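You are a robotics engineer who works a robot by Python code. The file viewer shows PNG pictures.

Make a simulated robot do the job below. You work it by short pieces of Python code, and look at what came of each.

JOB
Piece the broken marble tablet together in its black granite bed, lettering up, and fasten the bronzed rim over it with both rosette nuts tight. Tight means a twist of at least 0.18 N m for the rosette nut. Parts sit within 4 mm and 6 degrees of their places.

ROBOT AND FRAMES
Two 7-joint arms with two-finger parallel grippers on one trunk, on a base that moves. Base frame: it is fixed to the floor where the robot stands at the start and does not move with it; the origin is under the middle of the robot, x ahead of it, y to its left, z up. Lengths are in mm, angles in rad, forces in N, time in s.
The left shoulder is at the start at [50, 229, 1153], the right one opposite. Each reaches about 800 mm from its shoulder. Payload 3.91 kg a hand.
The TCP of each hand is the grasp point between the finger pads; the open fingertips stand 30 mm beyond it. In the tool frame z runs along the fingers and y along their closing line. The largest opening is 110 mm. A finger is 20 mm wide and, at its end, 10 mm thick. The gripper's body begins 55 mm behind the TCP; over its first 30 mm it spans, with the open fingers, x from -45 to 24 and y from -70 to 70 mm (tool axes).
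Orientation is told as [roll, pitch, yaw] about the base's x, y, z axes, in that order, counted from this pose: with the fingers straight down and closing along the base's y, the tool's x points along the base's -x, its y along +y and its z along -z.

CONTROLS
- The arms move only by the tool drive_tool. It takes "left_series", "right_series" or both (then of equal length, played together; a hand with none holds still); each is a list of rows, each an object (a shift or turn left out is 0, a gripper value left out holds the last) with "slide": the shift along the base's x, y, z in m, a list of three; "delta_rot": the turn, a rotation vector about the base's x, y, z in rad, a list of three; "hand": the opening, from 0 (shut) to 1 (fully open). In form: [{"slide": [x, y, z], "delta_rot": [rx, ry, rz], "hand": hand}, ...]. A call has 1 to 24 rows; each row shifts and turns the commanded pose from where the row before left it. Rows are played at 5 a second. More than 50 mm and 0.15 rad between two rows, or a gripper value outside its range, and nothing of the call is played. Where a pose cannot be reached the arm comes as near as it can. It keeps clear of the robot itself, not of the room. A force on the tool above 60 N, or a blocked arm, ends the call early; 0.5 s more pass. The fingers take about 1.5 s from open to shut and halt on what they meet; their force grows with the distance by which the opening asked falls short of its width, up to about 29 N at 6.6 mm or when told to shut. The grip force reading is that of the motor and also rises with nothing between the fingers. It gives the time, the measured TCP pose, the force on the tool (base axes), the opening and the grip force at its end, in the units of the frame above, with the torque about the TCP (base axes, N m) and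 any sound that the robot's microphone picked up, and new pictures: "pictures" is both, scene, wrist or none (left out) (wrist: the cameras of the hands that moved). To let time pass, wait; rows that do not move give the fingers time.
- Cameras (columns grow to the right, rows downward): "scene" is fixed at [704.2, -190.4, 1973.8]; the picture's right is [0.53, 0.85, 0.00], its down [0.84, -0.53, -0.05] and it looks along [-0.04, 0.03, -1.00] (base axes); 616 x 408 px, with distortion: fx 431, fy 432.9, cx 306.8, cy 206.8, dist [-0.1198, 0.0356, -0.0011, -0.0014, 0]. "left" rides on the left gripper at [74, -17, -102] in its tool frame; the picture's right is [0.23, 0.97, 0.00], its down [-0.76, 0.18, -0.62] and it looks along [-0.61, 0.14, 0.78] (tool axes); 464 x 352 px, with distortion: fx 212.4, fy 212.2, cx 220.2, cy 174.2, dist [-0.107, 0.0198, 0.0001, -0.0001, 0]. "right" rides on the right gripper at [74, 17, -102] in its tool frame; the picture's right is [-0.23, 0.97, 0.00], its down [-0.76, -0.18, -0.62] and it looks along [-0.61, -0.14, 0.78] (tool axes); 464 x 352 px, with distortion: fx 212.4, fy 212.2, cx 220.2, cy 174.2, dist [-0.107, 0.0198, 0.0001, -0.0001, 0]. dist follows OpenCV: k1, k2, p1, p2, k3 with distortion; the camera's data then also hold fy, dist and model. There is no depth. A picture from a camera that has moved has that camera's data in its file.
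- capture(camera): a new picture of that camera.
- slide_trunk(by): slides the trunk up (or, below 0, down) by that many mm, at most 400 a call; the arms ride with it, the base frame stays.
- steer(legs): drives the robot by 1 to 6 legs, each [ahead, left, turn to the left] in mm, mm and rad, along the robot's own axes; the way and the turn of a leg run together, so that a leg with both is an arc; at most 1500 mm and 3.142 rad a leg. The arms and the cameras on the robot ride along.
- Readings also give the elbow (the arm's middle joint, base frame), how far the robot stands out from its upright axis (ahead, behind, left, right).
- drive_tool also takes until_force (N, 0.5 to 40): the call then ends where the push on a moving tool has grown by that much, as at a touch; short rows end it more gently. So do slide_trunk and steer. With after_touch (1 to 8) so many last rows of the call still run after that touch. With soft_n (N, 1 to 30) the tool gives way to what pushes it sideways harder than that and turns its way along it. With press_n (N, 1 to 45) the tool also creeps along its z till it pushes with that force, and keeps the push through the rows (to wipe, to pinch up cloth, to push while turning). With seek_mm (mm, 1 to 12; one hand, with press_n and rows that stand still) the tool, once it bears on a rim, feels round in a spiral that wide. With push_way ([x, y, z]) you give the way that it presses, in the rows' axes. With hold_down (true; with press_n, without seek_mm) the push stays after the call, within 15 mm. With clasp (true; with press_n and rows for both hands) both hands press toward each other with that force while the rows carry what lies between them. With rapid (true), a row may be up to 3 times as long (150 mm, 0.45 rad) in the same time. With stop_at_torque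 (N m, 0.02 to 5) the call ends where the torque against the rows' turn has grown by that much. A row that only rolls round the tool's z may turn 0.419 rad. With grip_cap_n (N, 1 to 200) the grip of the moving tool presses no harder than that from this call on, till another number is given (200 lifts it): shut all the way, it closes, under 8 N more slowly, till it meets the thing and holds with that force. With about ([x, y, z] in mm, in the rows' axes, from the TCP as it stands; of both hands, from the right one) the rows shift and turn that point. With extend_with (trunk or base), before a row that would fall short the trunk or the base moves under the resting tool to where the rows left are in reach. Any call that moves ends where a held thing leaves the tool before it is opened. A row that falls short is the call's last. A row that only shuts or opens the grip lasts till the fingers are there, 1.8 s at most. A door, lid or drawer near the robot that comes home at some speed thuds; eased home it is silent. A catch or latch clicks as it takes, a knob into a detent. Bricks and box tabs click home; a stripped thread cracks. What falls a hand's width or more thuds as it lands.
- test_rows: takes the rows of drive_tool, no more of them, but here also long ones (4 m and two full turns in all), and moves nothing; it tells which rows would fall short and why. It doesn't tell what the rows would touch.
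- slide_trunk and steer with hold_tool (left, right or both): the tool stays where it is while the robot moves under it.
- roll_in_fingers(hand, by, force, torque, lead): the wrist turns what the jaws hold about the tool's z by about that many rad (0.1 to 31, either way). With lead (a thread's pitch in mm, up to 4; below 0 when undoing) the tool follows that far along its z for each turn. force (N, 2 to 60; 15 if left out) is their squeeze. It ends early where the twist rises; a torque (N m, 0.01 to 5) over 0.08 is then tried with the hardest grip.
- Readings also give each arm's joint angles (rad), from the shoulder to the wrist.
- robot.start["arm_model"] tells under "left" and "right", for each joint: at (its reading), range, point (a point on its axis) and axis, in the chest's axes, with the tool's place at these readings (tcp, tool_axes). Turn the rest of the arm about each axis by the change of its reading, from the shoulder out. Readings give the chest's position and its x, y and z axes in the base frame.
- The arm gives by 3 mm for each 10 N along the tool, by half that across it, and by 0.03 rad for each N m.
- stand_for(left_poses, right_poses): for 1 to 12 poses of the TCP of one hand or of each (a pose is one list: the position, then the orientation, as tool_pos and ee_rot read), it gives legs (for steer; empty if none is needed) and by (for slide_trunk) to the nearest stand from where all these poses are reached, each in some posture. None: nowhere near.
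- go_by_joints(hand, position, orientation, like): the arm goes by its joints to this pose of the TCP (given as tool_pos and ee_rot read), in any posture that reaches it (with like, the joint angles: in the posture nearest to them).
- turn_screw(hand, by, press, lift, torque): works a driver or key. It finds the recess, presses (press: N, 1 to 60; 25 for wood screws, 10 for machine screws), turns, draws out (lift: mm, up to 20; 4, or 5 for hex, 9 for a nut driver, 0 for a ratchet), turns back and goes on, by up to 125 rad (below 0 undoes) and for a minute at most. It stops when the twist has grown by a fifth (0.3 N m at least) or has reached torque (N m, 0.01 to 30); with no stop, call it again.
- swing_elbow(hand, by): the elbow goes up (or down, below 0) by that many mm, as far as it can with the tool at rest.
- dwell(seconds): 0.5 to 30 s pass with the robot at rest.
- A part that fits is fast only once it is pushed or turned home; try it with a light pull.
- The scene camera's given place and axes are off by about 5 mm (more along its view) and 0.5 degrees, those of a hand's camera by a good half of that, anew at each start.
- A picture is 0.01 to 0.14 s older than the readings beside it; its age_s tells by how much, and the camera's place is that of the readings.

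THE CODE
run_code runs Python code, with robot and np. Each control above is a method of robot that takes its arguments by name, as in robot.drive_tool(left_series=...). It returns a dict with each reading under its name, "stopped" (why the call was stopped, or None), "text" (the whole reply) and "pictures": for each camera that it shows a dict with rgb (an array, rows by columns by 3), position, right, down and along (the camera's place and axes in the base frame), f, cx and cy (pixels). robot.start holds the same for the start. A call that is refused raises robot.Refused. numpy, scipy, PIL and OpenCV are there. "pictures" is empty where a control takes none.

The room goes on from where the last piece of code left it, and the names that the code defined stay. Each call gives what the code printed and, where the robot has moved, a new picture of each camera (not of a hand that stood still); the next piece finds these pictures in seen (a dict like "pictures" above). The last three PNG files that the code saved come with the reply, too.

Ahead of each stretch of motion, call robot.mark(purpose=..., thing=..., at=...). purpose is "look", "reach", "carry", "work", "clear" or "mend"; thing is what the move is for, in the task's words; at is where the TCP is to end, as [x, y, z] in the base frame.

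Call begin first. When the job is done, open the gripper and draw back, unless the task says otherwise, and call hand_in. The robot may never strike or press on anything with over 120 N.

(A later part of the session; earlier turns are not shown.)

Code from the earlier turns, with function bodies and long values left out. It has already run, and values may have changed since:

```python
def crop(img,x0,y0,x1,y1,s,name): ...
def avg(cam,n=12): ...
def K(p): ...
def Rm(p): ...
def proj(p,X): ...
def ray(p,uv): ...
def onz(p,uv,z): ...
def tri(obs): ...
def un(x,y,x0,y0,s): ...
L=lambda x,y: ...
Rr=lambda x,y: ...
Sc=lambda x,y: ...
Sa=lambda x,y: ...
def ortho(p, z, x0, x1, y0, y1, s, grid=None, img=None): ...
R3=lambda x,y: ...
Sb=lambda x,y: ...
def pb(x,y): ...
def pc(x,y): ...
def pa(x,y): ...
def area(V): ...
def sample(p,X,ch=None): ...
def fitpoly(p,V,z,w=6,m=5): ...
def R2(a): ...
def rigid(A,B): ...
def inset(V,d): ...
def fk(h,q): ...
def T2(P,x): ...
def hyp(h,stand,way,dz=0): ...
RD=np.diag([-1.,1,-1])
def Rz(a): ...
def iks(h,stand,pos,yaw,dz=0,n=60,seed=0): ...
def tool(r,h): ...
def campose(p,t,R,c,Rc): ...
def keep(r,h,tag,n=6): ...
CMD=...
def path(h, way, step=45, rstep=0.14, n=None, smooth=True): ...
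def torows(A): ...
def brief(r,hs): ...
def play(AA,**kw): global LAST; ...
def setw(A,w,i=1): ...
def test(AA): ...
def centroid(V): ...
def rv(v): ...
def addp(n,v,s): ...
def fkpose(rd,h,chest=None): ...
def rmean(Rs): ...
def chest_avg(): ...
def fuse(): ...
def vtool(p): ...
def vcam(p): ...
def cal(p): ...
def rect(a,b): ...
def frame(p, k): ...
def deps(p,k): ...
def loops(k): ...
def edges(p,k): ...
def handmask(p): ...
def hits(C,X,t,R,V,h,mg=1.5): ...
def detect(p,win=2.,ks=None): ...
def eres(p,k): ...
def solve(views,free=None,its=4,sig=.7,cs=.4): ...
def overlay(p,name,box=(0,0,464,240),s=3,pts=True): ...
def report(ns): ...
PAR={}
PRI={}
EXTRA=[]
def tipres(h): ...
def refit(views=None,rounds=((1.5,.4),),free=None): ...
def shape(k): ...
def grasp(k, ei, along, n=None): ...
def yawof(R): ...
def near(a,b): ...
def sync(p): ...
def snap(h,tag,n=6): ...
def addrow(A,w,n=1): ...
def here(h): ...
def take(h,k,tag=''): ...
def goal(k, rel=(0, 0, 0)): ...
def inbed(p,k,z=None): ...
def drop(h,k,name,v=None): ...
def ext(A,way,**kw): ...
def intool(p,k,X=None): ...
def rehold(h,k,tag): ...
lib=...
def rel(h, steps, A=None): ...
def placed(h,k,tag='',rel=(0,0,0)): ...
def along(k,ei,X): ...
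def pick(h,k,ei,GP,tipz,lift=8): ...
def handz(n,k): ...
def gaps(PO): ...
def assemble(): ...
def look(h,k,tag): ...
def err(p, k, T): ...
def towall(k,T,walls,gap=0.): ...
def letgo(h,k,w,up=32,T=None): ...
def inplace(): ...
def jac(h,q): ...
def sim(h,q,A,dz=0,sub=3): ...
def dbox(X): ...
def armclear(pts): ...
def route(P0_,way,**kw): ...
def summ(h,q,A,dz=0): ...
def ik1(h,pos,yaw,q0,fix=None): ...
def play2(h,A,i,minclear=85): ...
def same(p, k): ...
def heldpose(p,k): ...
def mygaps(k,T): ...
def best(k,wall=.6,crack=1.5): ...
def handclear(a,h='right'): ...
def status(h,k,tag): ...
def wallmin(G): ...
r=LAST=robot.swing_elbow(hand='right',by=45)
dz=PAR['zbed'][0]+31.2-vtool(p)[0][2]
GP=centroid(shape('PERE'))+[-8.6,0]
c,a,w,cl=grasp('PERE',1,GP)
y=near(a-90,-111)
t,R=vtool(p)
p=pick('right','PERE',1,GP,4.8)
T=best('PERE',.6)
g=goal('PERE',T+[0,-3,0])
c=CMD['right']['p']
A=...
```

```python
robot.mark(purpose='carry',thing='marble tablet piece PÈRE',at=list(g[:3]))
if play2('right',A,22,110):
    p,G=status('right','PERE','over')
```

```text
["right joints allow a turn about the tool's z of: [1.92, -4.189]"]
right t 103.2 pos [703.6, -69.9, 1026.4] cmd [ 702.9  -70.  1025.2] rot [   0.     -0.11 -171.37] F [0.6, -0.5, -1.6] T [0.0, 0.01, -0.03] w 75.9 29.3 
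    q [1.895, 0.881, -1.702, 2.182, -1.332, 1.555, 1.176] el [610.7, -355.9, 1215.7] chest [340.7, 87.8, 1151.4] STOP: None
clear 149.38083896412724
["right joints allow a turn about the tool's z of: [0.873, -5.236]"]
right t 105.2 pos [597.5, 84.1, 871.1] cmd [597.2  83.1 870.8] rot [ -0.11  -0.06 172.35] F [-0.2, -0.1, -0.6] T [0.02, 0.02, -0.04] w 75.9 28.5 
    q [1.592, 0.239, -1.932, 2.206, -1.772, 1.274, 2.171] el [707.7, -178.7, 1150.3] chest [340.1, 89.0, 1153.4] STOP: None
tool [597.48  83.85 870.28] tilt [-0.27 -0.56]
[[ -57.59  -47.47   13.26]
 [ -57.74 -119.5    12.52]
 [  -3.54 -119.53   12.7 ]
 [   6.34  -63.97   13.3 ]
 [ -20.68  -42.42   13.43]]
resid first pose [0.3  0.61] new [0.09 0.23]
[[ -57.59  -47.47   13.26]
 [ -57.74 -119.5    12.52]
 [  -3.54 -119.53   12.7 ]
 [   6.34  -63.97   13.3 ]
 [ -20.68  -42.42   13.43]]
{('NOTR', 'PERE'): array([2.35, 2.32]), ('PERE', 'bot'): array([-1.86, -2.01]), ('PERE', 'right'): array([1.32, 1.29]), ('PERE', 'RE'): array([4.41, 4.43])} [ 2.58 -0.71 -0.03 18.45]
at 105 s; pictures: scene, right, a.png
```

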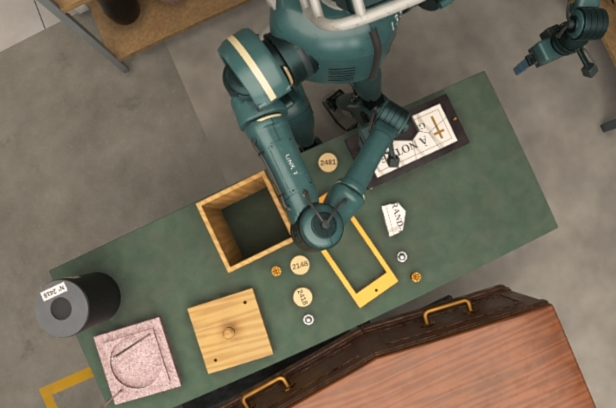

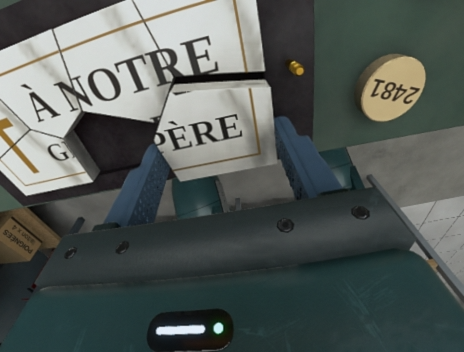

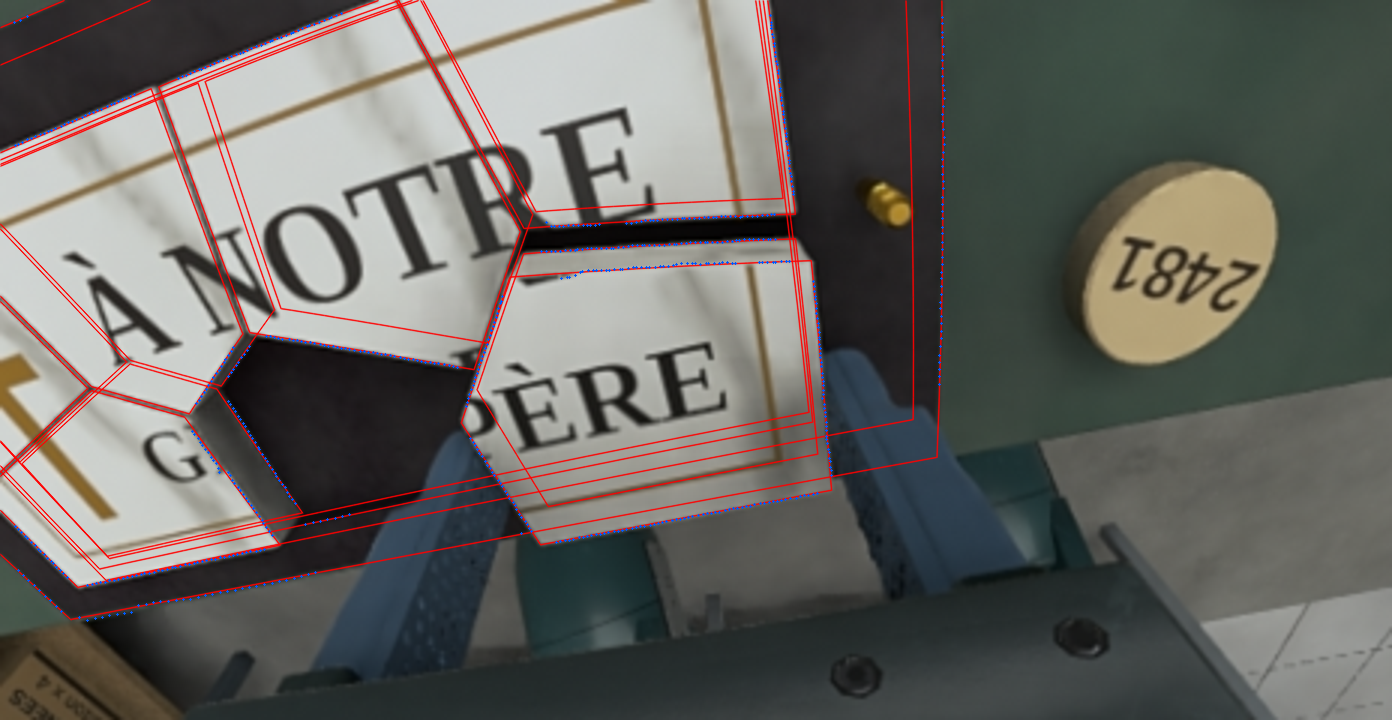

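```python
e=err(p,'PERE',T);dz=-(e[3]-PAR['dep'][0]-2.5)
r=play({'right':rel('right',[(.2,-.5,dz/2),(.8,0,dz/2),(1.9,0,0)])})
p,G=status('right','PERE','near')
if wallmin(G)>.4:
    dz=PAR['zbed'][0]+31.2-vtool(p)[0][2];e=err(p,'PERE',T)
    r=play({'right':rel('right',[(0,0,dz*.65),(e[0],e[1]-.3,dz*.35),(0,0,0),(0,0,0)])},until_force=4)
    p,G=status('right','PERE','in')
```

```text
["right joints allow a turn about the tool's z of: [0.873, -5.236]"]
right t 106.3 pos [600.8, 82.1, 860.5] cmd [600.   82.2 860.3] rot [ -0.11   0.06 172.4 ] F [-0.2, 0.3, -2.4] T [-0.01, 0.02, 0.0] w 75.9 28.5 
    q [1.573, 0.243, -1.953, 2.192, -1.799, 1.264, 2.161] el [706.6, -182.4, 1146.4] chest [340.1, 89.0, 1153.5] STOP: None
tool [600.05  82.24 860.92] tilt [ 0.06 -0.57]
[[ -55.02  -48.74    4.01]
 [ -55.09 -120.74    3.32]
 [  -0.89 -120.72    3.19]
 [   8.94  -65.14    3.7 ]
 [ -18.14  -43.61    3.97]]
resid first pose [0.16 0.49] new [0.08 0.2 ]
[[ -55.13  -48.78    3.9 ]
 [ -55.11 -120.78    3.3 ]
 [  -0.9  -120.7     3.37]
 [   8.82  -65.07    3.85]
 [ -18.25  -43.6     3.99]]
{('NOTR', 'PERE'): array([1.77, 1.65]), ('PERE', 'bot'): array([0.61, 0.63]), ('PERE', 'right'): array([0.04, 0.13]), ('PERE', 'RE'): array([1.6 , 1.79])} [ 0.05  0.53 -0.18  9.09]
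at 106 s; pictures: scene, right, a.png
```

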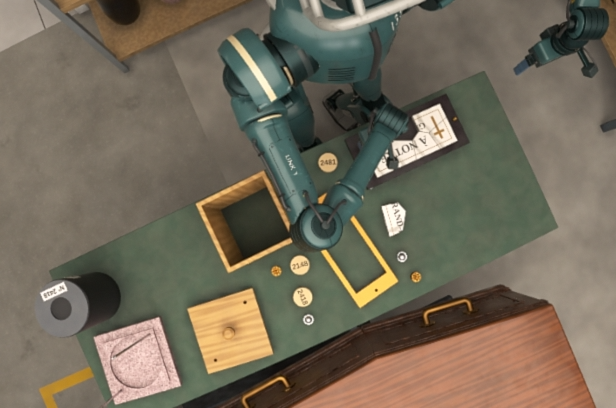

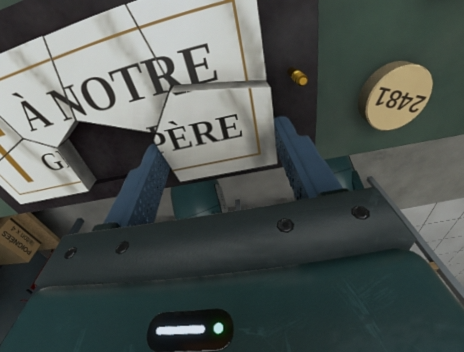

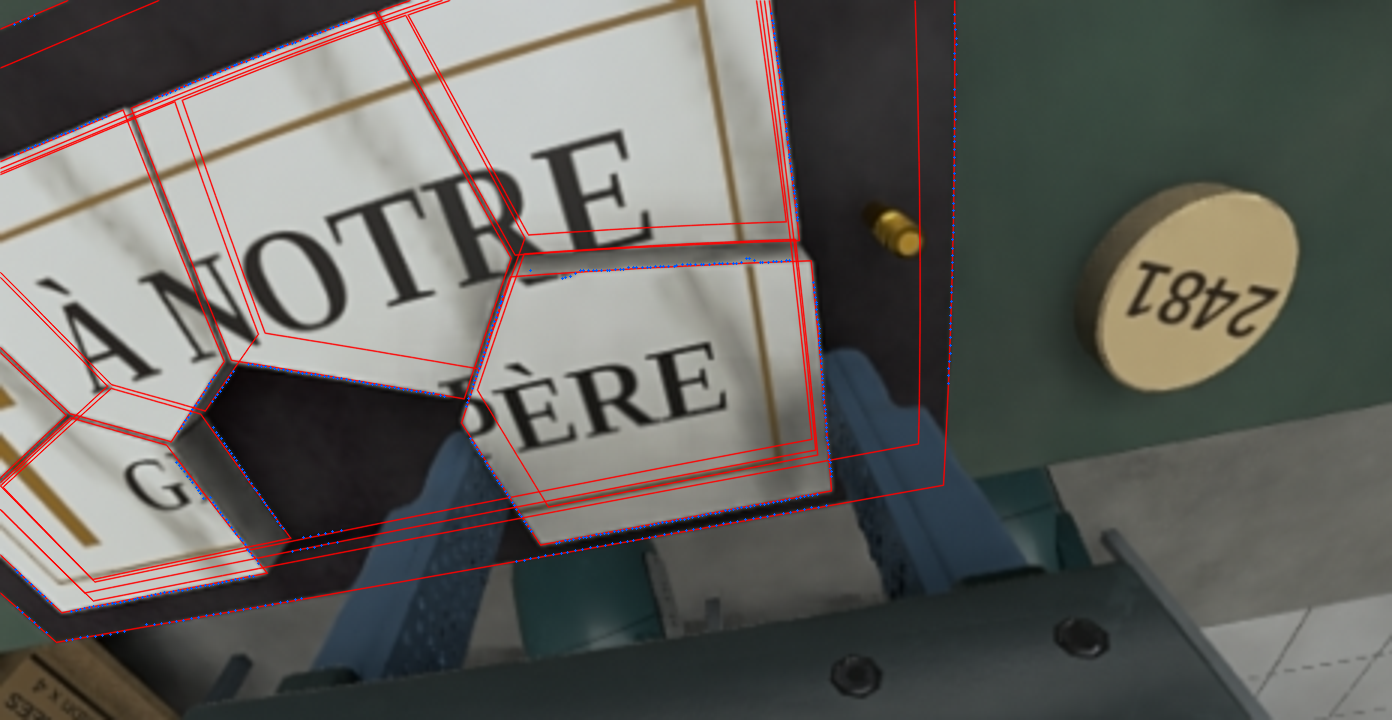

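```python
dz=PAR['zbed'][0]+31.2-vtool(p)[0][2]
r=play({'right':rel('right',[(.2,.8,-1.5),(0,0,(dz+1.5)*.7),(-.2,-.7,(dz+1.5)*.3),(0,0,0),(0,0,0)])},until_force=4)
p,G=status('right','PERE','in')
```

```text
["right joints allow a turn about the tool's z of: [0.873, -5.236]"]
right t 107.4 pos [599.9, 83.5, 852.0] cmd [600.   82.3 852. ] rot [ -0.11   0.06 172.4 ] F [0.7, 0.5, -1.4] T [0.02, 0.03, 0.01] w 75.9 28.6 
    q [1.555, 0.237, -1.967, 2.18, -1.82, 1.255, 2.161] el [707.5, -181.6, 1141.8] chest [340.1, 89.0, 1153.5] STOP: None
tool [600.25  82.8  852.62] tilt [-0.16 -0.48]
[[ -54.83  -48.17   -4.45]
 [ -54.93 -120.18   -5.07]
 [  -0.72 -120.19   -4.99]
 [   9.12  -64.55   -4.49]
 [ -18.    -43.04   -4.34]]
resid first pose [0.1  0.25] new [0.09 0.23]
[[ -54.88  -48.2    -4.4 ]
 [ -54.94 -120.2    -5.02]
 [  -0.73 -120.18   -5.  ]
 [   9.08  -64.53   -4.51]
 [ -18.06  -43.04   -4.33]]
{('NOTR', 'PERE'): array([1.22, 1.07]), ('PERE', 'bot'): array([0.87, 0.81]), ('PERE', 'right'): array([0.64, 0.66]), ('PERE', 'RE'): array([1.51, 1.62])} [-0.15 -0.03 -0.15  0.76]
at 107 s; pictures: scene, right, a.png
```

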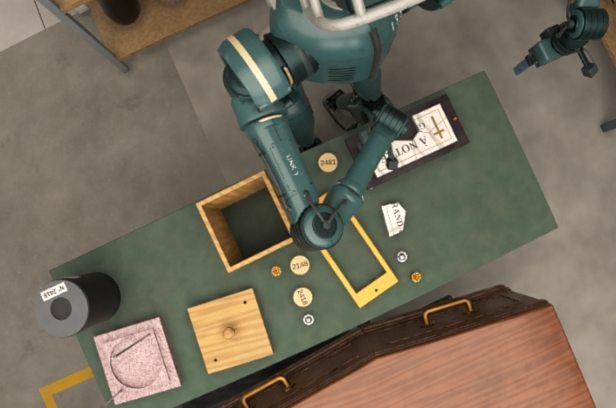

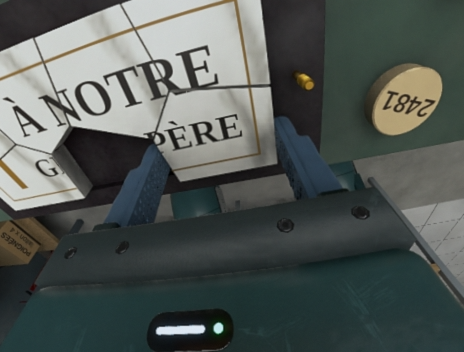

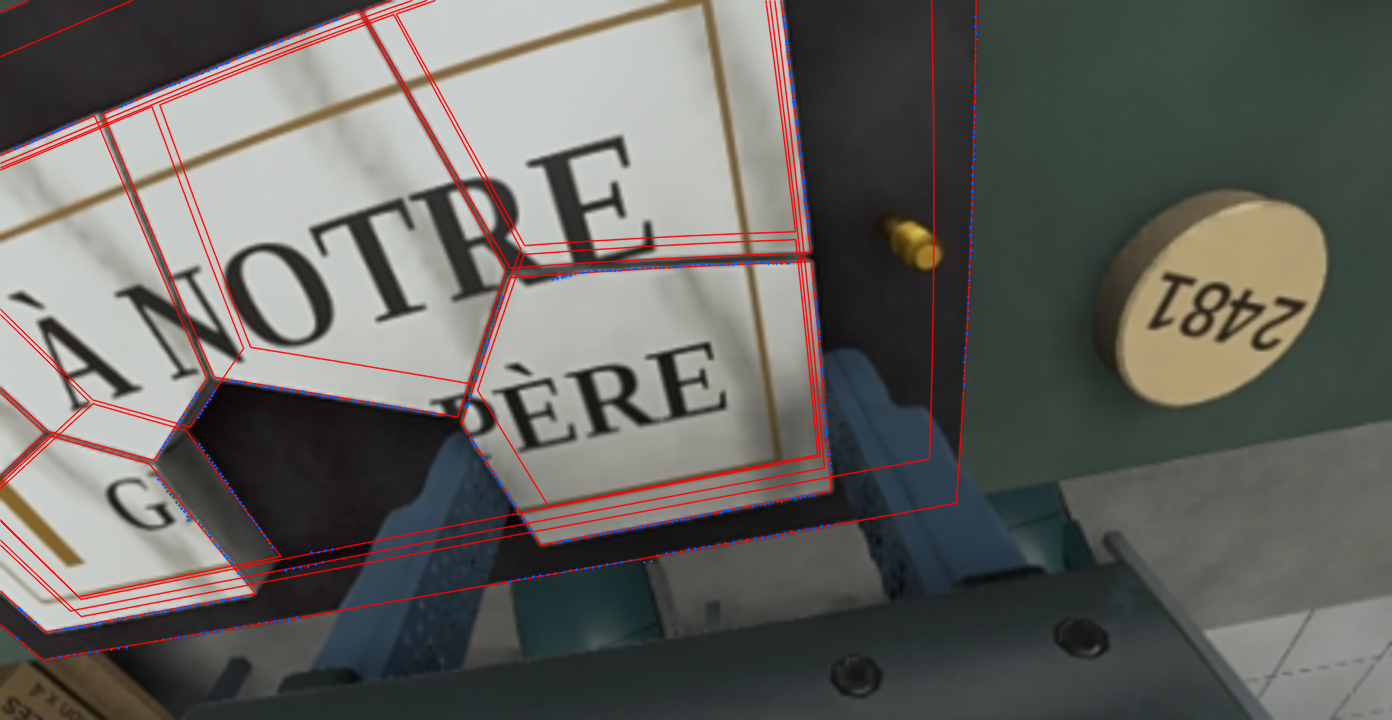

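```python
p=letgo('right','PERE',86,T=T);overlay(p,'b.png')
GP=centroid(shape('RAND'))+[8.6,0]
c,a,w,cl=grasp('RAND',4,GP);print(c,a,w);y=near(a+90,-108)
A=setw(path('right',[(c[0]-4,c[1]+2,884,y,w+20),(c[0],c[1],860,y,w+20)]),w+20);test({'right':A});print(summ('right',LAST['right_joint angles'],A)[1])
robot.mark(purpose='reach',thing='marble tablet piece RAND',at=[c[0],c[1],840])
r=play({'right':A})
p=snap('right','hover_RAND');refit([p],((5,2),(4,2),(2,1)));refit(rounds=((2.5,1),(1.5,.4)));print(vtool(p)[0],intool(p,'RAND'),shape('RAND'),centroid(shape('RAND')))
overlay(p,'a.png')
NOM=assemble();T=best('RAND',.9);print(mygaps('RAND',T))
```

```text
["right joints allow a turn about the tool's z of: [0.873, -5.061]"]
right t 108.6 pos [600.6, 81.9, 885.5] cmd [600.   82.3 884. ] rot [ -0.11   0.06 172.4 ] F [-0.1, 0.9, -0.1] T [-0.01, 0.02, 0.03] w 86.0 0.0 
    q [1.613, 0.258, -1.895, 2.217, -1.733, 1.297, 2.15] el [707.5, -186.5, 1159.3] chest [339.9, 89.0, 1153.5] STOP: None
[[ -54.71  -48.34   -5.41]
 [ -54.43 -120.35   -5.41]
 [  -0.22 -120.08   -5.41]
 [   9.35  -64.38   -5.41]
 [ -17.92  -43.     -5.41]]
{('cross', 'left'): array([0.38, 0.4 ]), ('cross', 'top'): array([0.54, 0.43]), ('G', 'bot'): array([1.19, 1.15]), ('G', 'cross'): array([1.01, 0.75]), ('G', 'left'): array([0.5, 0.1]), ('NOTR', 'PERE'): array([1.12, 0.8 ]), ('NOTR', 'RE'): array([1.02, 0.46]), ('NOTR', 'top'): array([0.39, 0.5 ]), ('PERE', 'bot'): array([1.04, 1.32]), ('PERE', 'right'): array([0.5 , 0.76]), ('PERE', 'RE'): array([1.05, 1.38]), ('RE', 'right'): array([0.45, 0.77]), ('RE', 'top'): array([0.09, 0.48]), ('A', 'cross'): array([1.11, 1.47]), ('A', 'G'): array([1.27, 1.5 ]), ('A', 'NOTR'): array([1.9 , 1.72]), ('A', 'top'): array([0.24, 0.36])}
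[805.86  22.2 ] 156.9952366131775 79.01544107383114
right 10 every row is in reach
err 0 clear 135 hand 202 marg [1.31 0.7  0.63 0.33 1.15 0.73 1.07] maxstep 0.22 end [ 1.6   0.43 -1.93  1.63 -1.56  1.22  0.07] el [ 695. -237. 1153.]
["right joints allow a turn about the tool's z of: [3.142, -2.967]"]
right t 111.3 pos [806.2, 22.1, 861.6] cmd [805.9  22.2 860. ] rot [   0.06   -0.23 -113.1 ] F [-0.2, 0.5, 0.7] T [0.04, -0.06, 0.02] w 98.8 0.1 
    q [1.611, 0.424, -1.944, 1.628, -1.555, 1.216, 0.072] el [694.0, -235.7, 1157.4] chest [340.5, 88.2, 1151.2] STOP: None
[805.54  22.38 861.55] [[ 36.84 -39.13 -45.9 ]
 [ 28.57  44.59 -45.97]
 [ -7.67  35.18 -45.86]
 [-25.05 -15.38 -45.76]
 [ -8.88 -39.34 -45.78]] [[-55.18  35.77]
 [-53.78 -48.34]
 [-16.89 -41.92]
 [  4.56   7.05]
 [ -9.6   32.25]] [-29.97  -3.61]
wall gap, crack [0.79 1.12] rms 0.5332799549642443
{('G', 'RAND'): array([-0.09,  4.24]), ('NOTR', 'RAND'): array([1.85, 1.58]), ('PERE', 'RAND'): array([2.18, 1.6 ]), ('A', 'RAND'): array([1.28, 1.33]), ('RAND', 'bot'): array([0.79, 1.03])}
at 111 s; pictures: scene, right, b.png, a.png
```

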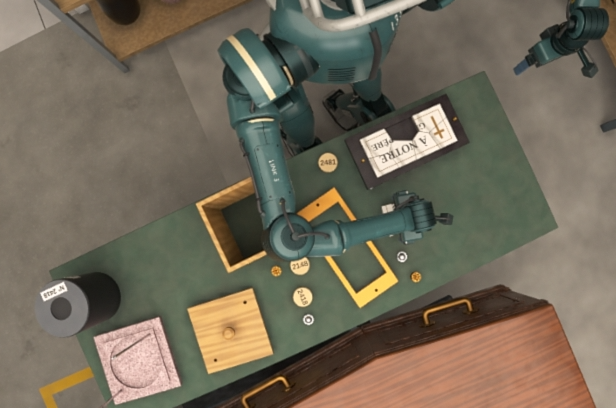

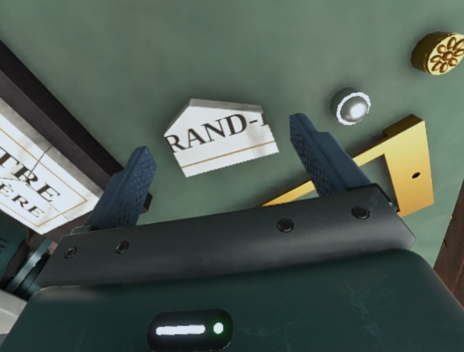

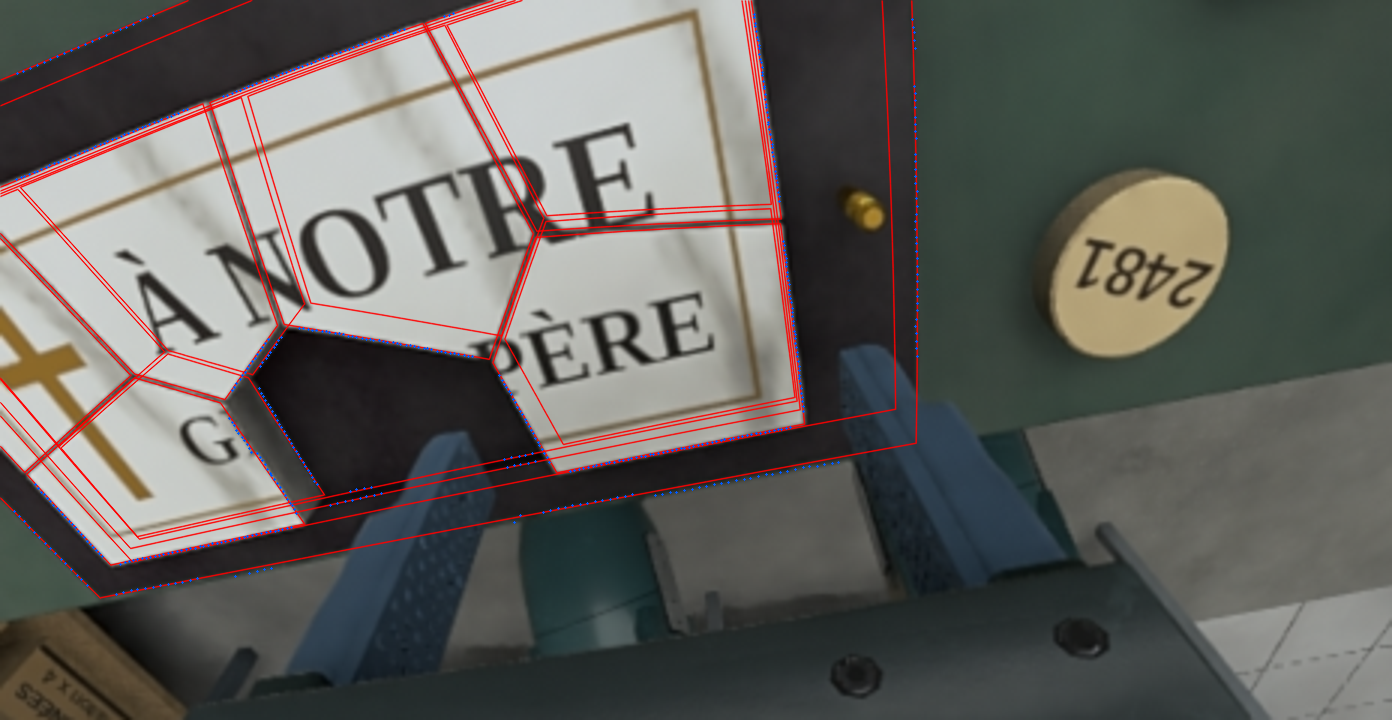

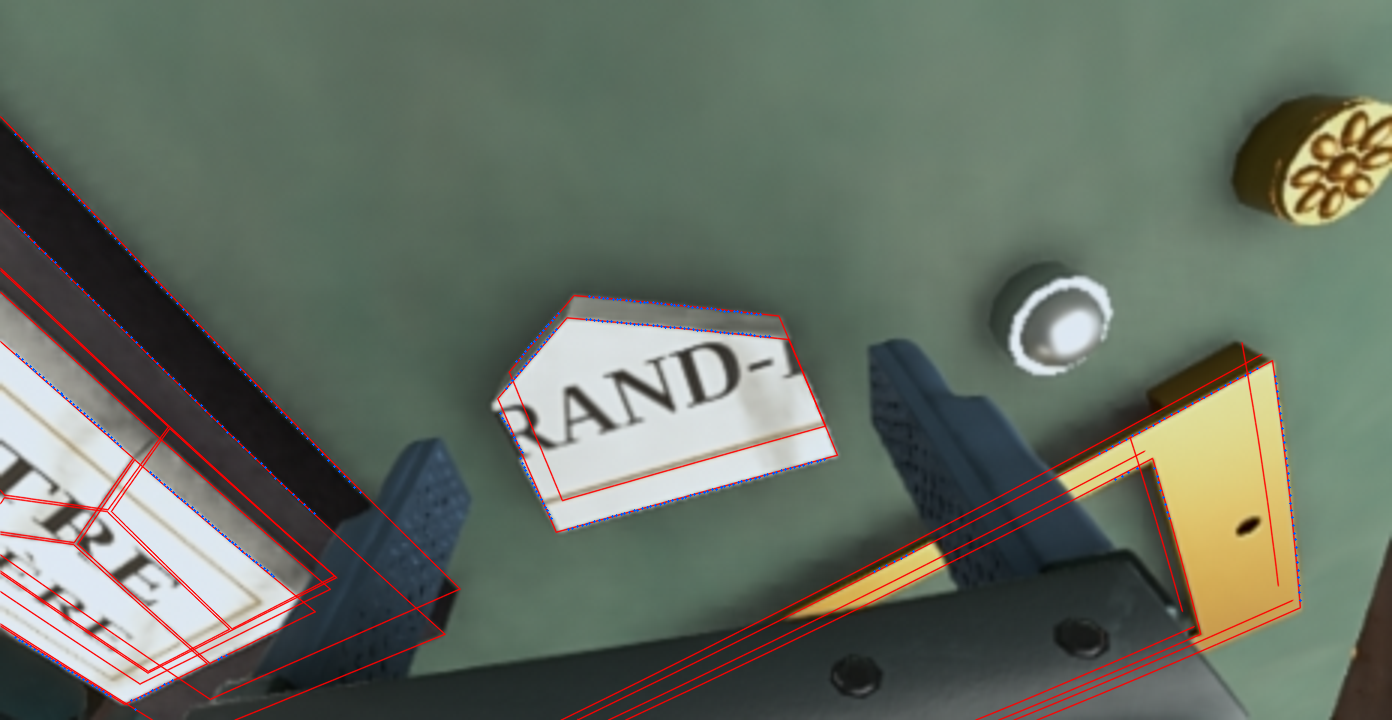

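```python
lib=lib.replace("                    ok&=sw>2.6\n","""                    ok&=sw>2.6
                    if k=='RAND' and i in(1,4) and not low:
                        xl=((X-t)@R)[:,0];ok&=(xl<-36)|(xl>-12.5)
""",1)
exec(lib)
V=shape('RAND');V[4]=[-11,34.9];V[0]=[-55.2,34.4]
def ang(V,i):
    a=V[i]-V[i-1];b=V[(i+1)%len(V)]-V[i];return np.degrees(np.arctan2(a[0]*b[1]-a[1]*b[0],a@b))
EXTRA.append((lambda:np.array([ang(shape('RAND'),0)+ang(shape('G'),1)-180,ang(shape('RAND'),1)+ang(shape('PERE'),0)-180]),['RAND_s'],1/.3,5))
refit(rounds=((1.5,.5),(1.5,.4)));print(shape('RAND'),centroid(shape('RAND')))
overlay(p,'a.png',(150,85,300,190),8)
NOM=assemble();T=best('RAND',.9);print(mygaps('RAND',T))
GP=centroid(shape('RAND'))+[8.7,0];print(grasp('RAND',4,GP),vtool(p)[0])
```

```text
[[-54.25  34.66]
 [-54.04 -48.13]
 [-17.23 -42.84]
 [  5.08   6.23]
 [-10.46  34.87]] [-29.42  -3.53]
wall gap, crack [0.8  1.09] rms 0.0873695064989328
{('G', 'RAND'): array([1.41, 1.45]), ('NOTR', 'RAND'): array([1.61, 1.46]), ('PERE', 'RAND'): array([1.34, 1.45]), ('A', 'RAND'): array([1.39, 1.56]), ('RAND', 'bot'): array([0.9, 0.9])}
(array([804.08,  23.34]), np.float64(162.65869774376324), np.float64(79.52415302141394), array([-20.72,  -4.94])) [805.54  22.39 861.55]
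at 111 s; pictures: a.png
```

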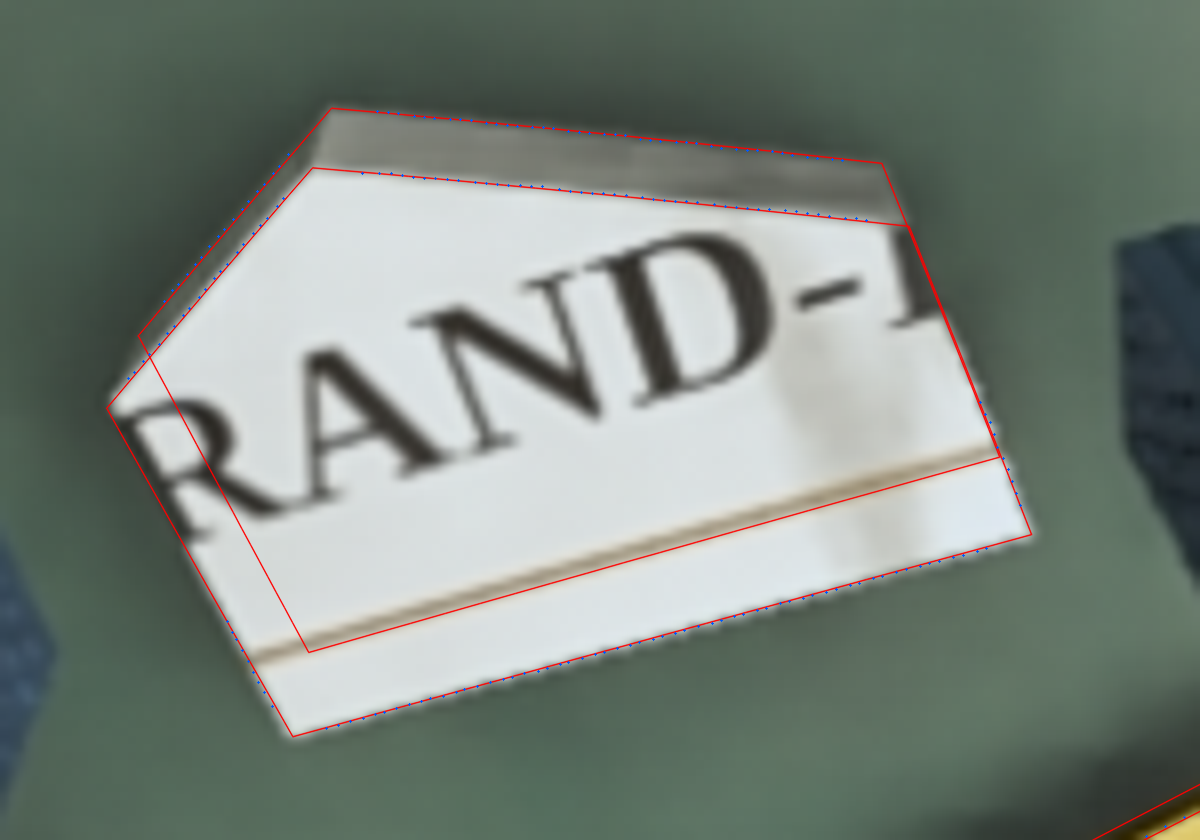

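```python
h='right';k='RAND';tipz=PAR['th'][0]-5.5
t,R=vtool(p);c,a,w,cl=grasp(k,4,GP);dy=(a+90-yawof(R)+90)%180-90;d=np.r_[c,PAR['ztab'][0]+tipz+6]-(t+R@[0,0,24])
A=here(h);b=A[0].copy();b[:3]+=d;b[3]+=dy;m=b.copy();m[2]-=d[2]*.45
r=play({h:np.vstack([A,m,b])})
p=snap(h,'at_RAND');refit([p],((3,2),(1.5,.4)));print(vtool(p)[0],intool(p,k),intool(p,k,centroid(shape(k))))
```

```text
["right joints allow a turn about the tool's z of: [2.967, -2.967]"]
right t 112.0 pos [803.6, 23.3, 840.6] cmd [804.4  23.2 838.6] rot [   0.17   -0.23 -107.2 ] F [-0.2, 0.6, -0.8] T [0.02, 0.01, 0.03] w 98.8 0.0 
    q [1.573, 0.412, -1.96, 1.614, -1.59, 1.185, -0.021] el [695.2, -229.8, 1142.8] chest [340.5, 88.3, 1151.2] STOP: None
[803.39  23.62 840.62] [[ 33.2  -39.14 -24.91]
 [ 33.58  43.59 -25.14]
 [ -3.22  38.57 -24.99]
 [-25.91 -10.35 -24.77]
 [-10.54 -39.12 -24.75]] [[  8.65  -0.82 -24.93]]
at 112 s; pictures: scene, right
```

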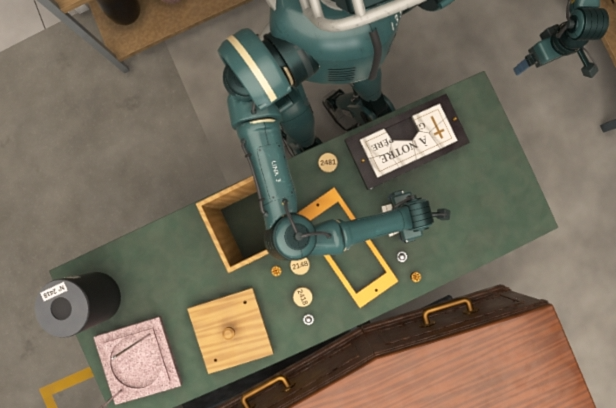

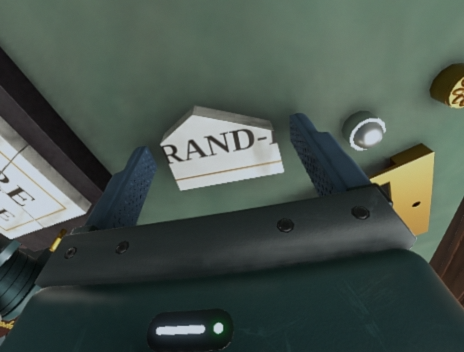

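```python
A=here(h);b=A[0].copy();b[2]-=.6
r=play({h:addrow(np.vstack([A,b]),0)})
n=take(h,k);PAR[n][2]+=.6;PRI[n]=(PAR[n].copy(),np.array([3,3,1.,.1,.1,.1]))
EXTRA.append((lambda n=n,k=k,z=handz(n,k):np.array([handz(n,k)-z]),[n],1/.5,3))
c=CMD[h]['p'];r=play({h:path(h,[(c[0],c[1],c[2]+7,CMD[h]['yaw'],0)],n=2)})
p=snap(h,'lift_'+k);refit([p],((5,2),(3,1),(1.5,.4)),free=[n,p['id']]);report([n]);print(vtool(p)[0],intool(p,k),intool(p,k,centroid(shape(k))))
overlay(p,'a.png')
```

```text
["right joints allow a turn about the tool's z of: [2.967, -2.967]"]
right t 113.3 pos [803.7, 22.7, 839.5] cmd [804.4  23.2 838. ] rot [   0.23   -0.23 -107.31] F [0.4, 0.4, 1.0] T [0.03, 0.0, -0.02] w 78.3 29.3 
    q [1.569, 0.412, -1.962, 1.613, -1.593, 1.183, -0.019] el [697.2, -230.3, 1142.2] chest [340.4, 88.2, 1151.2] STOP: None
["right joints allow a turn about the tool's z of: [2.967, -2.967]"]
right t 114.2 pos [802.9, 24.0, 846.4] cmd [804.4  23.2 845. ] rot [   0.23   -0.23 -107.2 ] F [0.6, -0.1, -1.3] T [0.01, -0.01, 0.04] w 78.3 28.7 
    q [1.581, 0.414, -1.953, 1.62, -1.583, 1.196, -0.021] el [699.7, -231.5, 1143.1] chest [340.6, 88.2, 1151.2] STOP: None
RAND_hand [-21.0, -5.046, -23.562, 3.134, -0.002, 0.008] +- [0.131, 0.242, 0.371, 0.005, 0.006, 0.005]
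[803.67  24.15 846.23] [[ 32.96 -40.07 -23.92]
 [ 33.39  42.66 -24.12]
 [ -3.41  37.66 -23.81]
 [-26.14 -11.24 -23.51]
 [-10.79 -40.02 -23.56]] [[  8.44  -1.74 -23.81]]
at 114 s; pictures: scene, right, a.png
```

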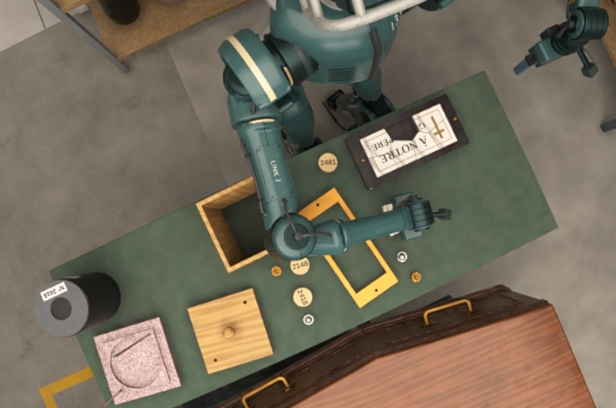

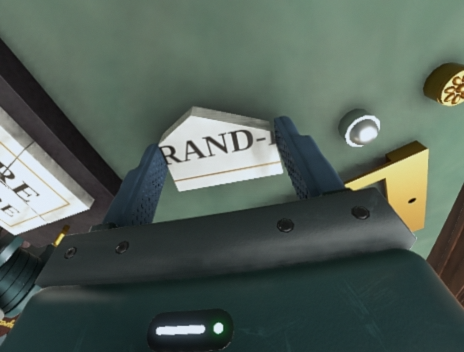

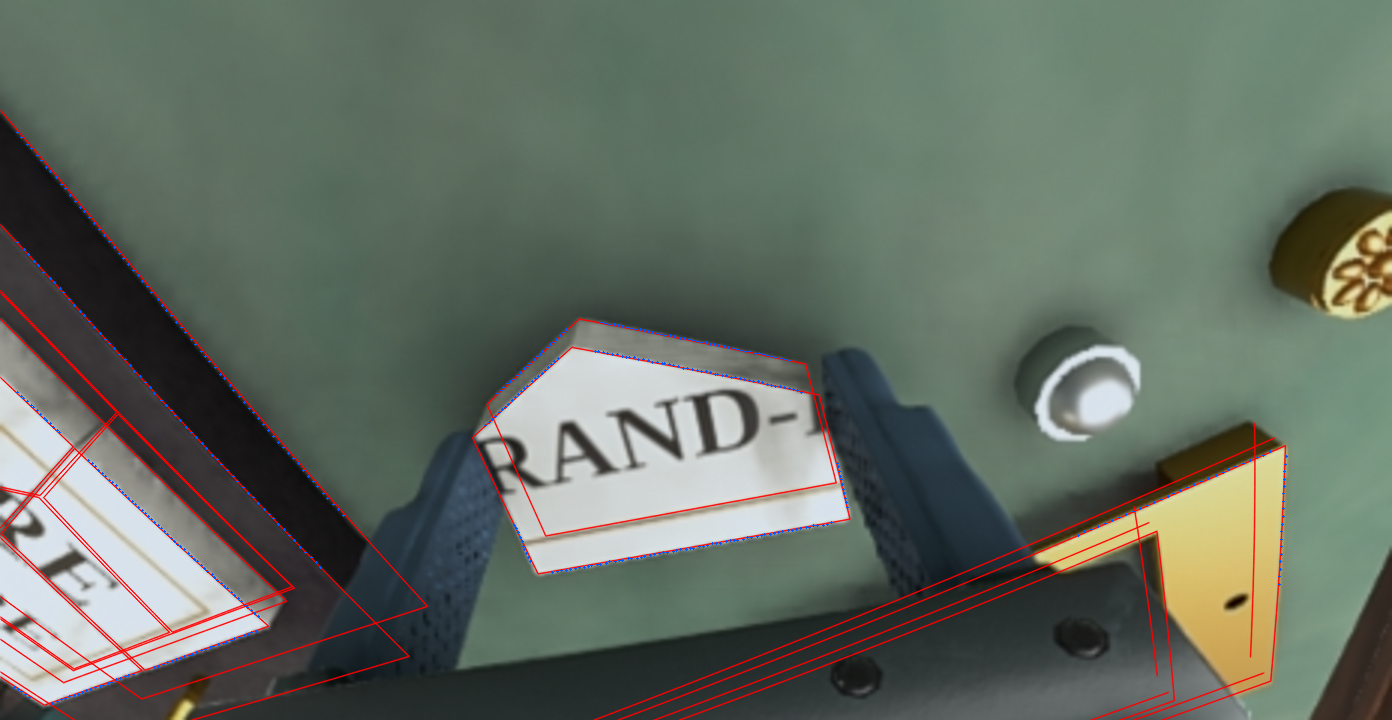

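```python
refit();NOM=assemble();T=best('RAND',1.1);print(mygaps('RAND',T))
g=goal('RAND',T+[0,-2,0]);g[3]=near(g[3],-188);print(g)
c=CMD['right']['p']
A=path('right',[(c[0],c[1],884,-110,0),(g[0]+2,g[1]-2,882,g[3]+1,0),(g[0],g[1],g[2]+19,g[3],0)],step=18)
test({'right':A});print(summ('right',LAST['right_joint angles'],A)[1])
robot.mark(purpose='carry',thing='marble tablet piece RAND',at=list(g[:3]))
r=play({'right':A})
if not r['stopped']: p,G=status('right','RAND','over')
```

```text
wall gap, crack [0.79 1.09] rms 0.08594589599741535
{('G', 'RAND'): array([1.4 , 1.46]), ('NOTR', 'RAND'): array([1.43, 1.34]), ('PERE', 'RAND'): array([1.32, 1.43]), ('A', 'RAND'): array([1.23, 1.35]), ('RAND', 'bot'): array([1.06, 1.07])}
[ 621.6   158.87  855.56 -187.48]
right 15 every row is in reach
err 0 clear 132 hand 197 marg [1.31 0.43 0.63 0.58 1.21 0.74 0.92] maxstep 0.16 end [ 1.61  0.02 -1.89  1.93 -1.65  1.26  2.09] el [ 710. -113. 1157.]
["right joints allow a turn about the tool's z of: [0.873, -5.061]"]
right t 117.7 pos [621.7, 158.5, 872.5] cmd [621.6 158.9 874.6] rot [  0.    -0.29 172.52] F [1.0, -0.1, -1.4] T [0.01, 0.0, -0.02] w 78.3 29.1 
    q [1.599, 0.031, -1.883, 1.927, -1.649, 1.267, 2.079] el [706.6, -113.3, 1152.1] chest [339.4, 88.4, 1150.7] STOP: None
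tool [622.04 157.93 872.79] tilt [-0.14 -0.41]
[[-55.99  35.15  12.25]
 [-56.14 -47.57  11.64]
 [-19.35 -42.46  11.73]
 [  3.24   6.53  12.12]
 [-12.2   35.16  12.32]]
resid first pose [0.28 0.49] new [0.12 0.23]
[[-56.1   35.12  12.09]
 [-56.22 -47.6   11.65]
 [-19.45 -42.48  11.81]
 [  3.14   6.5   12.15]
 [-12.3   35.14  12.25]]
{('G', 'RAND'): array([2.22, 2.36]), ('NOTR', 'RAND'): array([2.37, 2.39]), ('PERE', 'RAND'): array([0.72, 0.89]), ('A', 'RAND'): array([2.9 , 3.06]), ('RAND', 'bot'): array([-0.34, -0.47])} [ 1.48  0.85  0.1  17.39]
at 118 s; pictures: scene, right, a.png
```

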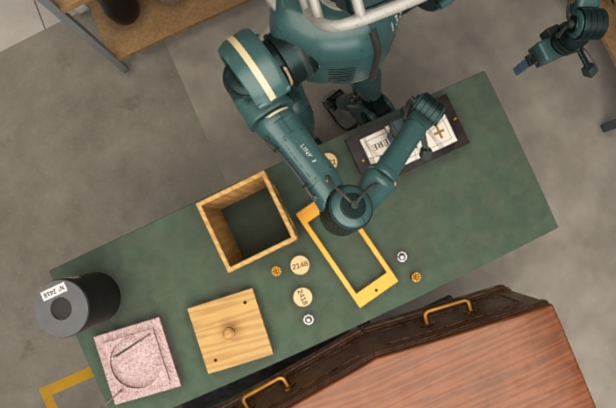

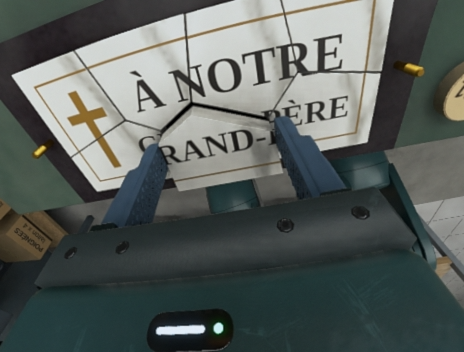

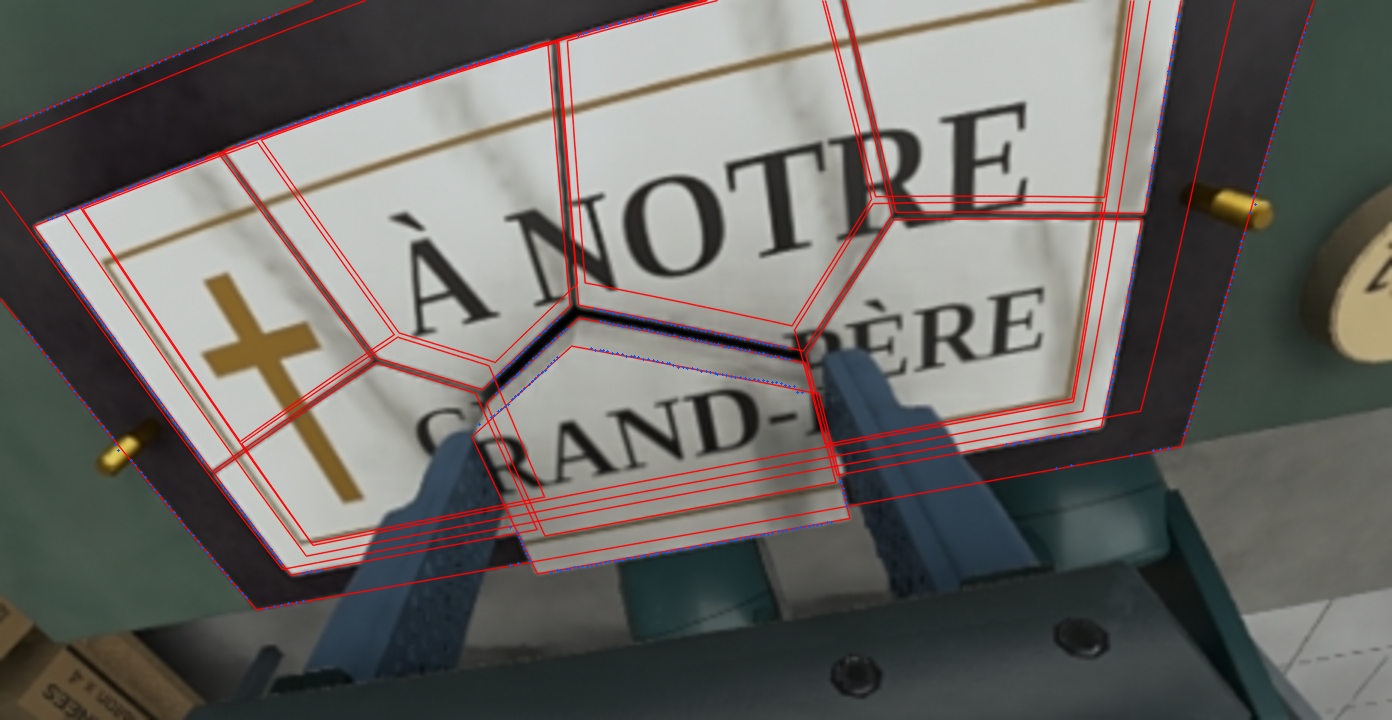

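```python
ztop=PAR['zbed'][0]-PAR['dep'][0]+PAR['th'][0];dz=ztop+30.9-vtool(p)[0][2];print(ztop,dz)
r=play({'right':rel('right',[(.8,.8,0.2),(0,0,dz/3),(.3,0,dz/3),(.4,0,dz/3),(0,0,0),(0,0,0)])},until_force=3)
p,G=status('right','RAND','in')
```

```text
831.6971218193883 -10.194675251452281
["right joints allow a turn about the tool's z of: [0.873, -5.061]"]
right t 119.0 pos [623.9, 159.6, 863.7] cmd [623.2 159.5 864.6] rot [  0.11  -0.11 172.69] F [-0.4, -0.8, -1.9] T [0.0, 0.02, 0.01] w 78.3 28.8 
    q [1.585, 0.021, -1.899, 1.915, -1.669, 1.258, 2.077] el [708.6, -112.6, 1148.8] chest [339.4, 88.7, 1150.7] STOP: None
tool [622.57 159.48 864.58] tilt [-0.31 -0.29]
[[-55.78  36.69   3.74]
 [-55.75 -46.     3.26]
 [-18.99 -40.81   3.46]
 [  3.5    8.2    3.85]
 [-11.99  36.78   3.94]]
resid first pose [0.08 0.26] new [0.06 0.23]
[[-55.75  36.59   3.67]
 [-55.65 -46.1    3.33]
 [-18.89 -40.88   3.61]
 [  3.56   8.16   3.96]
 [-11.96  36.72   3.97]]
{('G', 'RAND'): array([0.75, 0.78]), ('NOTR', 'RAND'): array([2.69, 2.57]), ('PERE', 'RAND'): array([2.24, 2.3 ]), ('A', 'RAND'): array([1.84, 1.91]), ('RAND', 'bot'): array([-0. ,  0.1])} [ 1.02 -0.72 -0.06  9.11]
at 119 s; pictures: scene, right, a.png
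```

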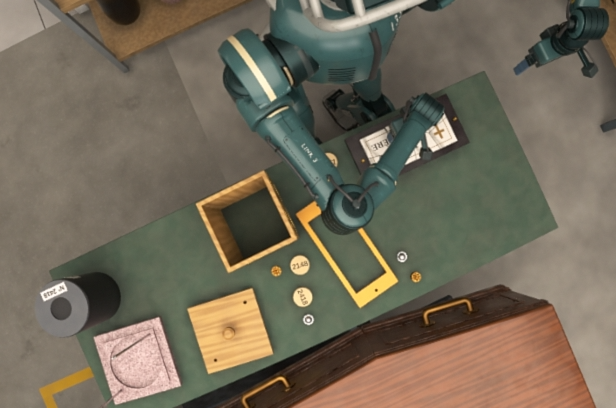

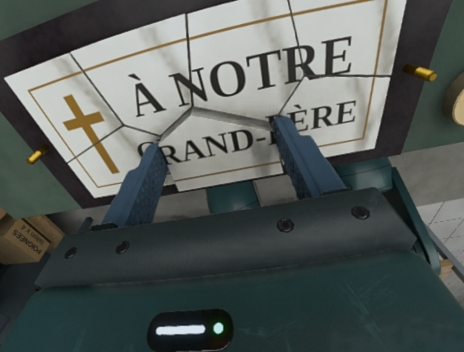

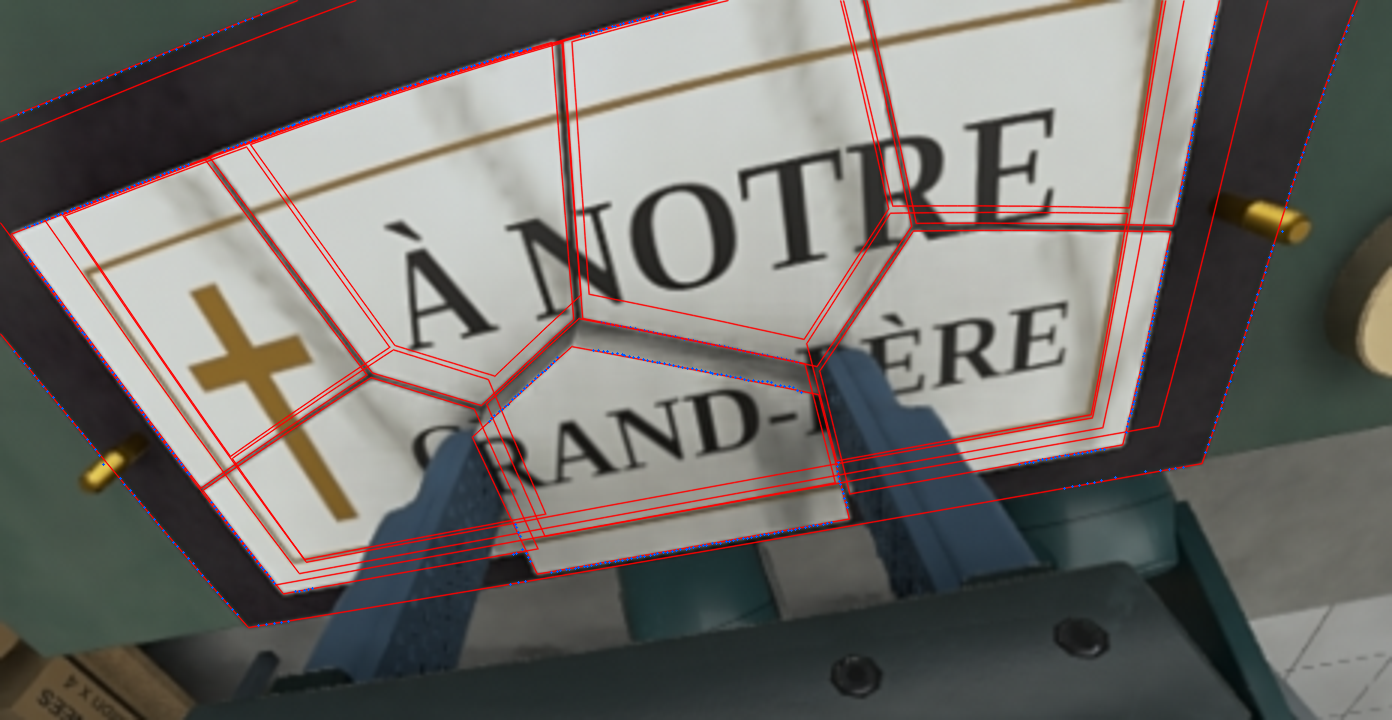

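```python
r=play({'right':rel('right',[(1.3,-.5,-2.0),(0,0,0),(0,0,0)])},until_force=3)
p,G=status('right','RAND','in2')
```

```text
["right joints allow a turn about the tool's z of: [0.873, -5.061]"]
right t 119.8 pos [624.5, 158.6, 863.5] cmd [624.4 158.8 862.6] rot [  0.11  -0.11 172.57] F [0.1, -0.1, -1.6] T [-0.02, -0.03, -0.04] w 78.3 29.6 
    q [1.583, 0.023, -1.902, 1.911, -1.672, 1.255, 2.073] el [711.2, -112.2, 1146.9] chest [339.4, 88.7, 1150.7] STOP: None
tool [623.76 158.66 862.88] tilt [-0.17 -0.26]
[[-54.63  35.93   2.  ]
 [-54.49 -46.72   1.61]
 [-17.74 -41.49   1.72]
 [  4.69   7.55   2.01]
 [-10.84  36.07   2.11]]
resid first pose [0.1  0.24] new [0.08 0.23]
[[-54.52  35.94   1.98]
 [-54.43 -46.72   1.6 ]
 [-17.68 -41.52   1.82]
 [  4.79   7.51   2.16]
 [-10.73  36.05   2.21]]
{('G', 'RAND'): array([1.41, 1.46]), ('NOTR', 'RAND'): array([1.31, 1.21]), ('PERE', 'RAND'): array([1.45, 1.53]), ('A', 'RAND'): array([1.09, 1.14]), ('RAND', 'bot'): array([1.23, 1.31])} [-0.21 -0.08 -0.05  7.35]
at 120 s; pictures: scene, a.png
```

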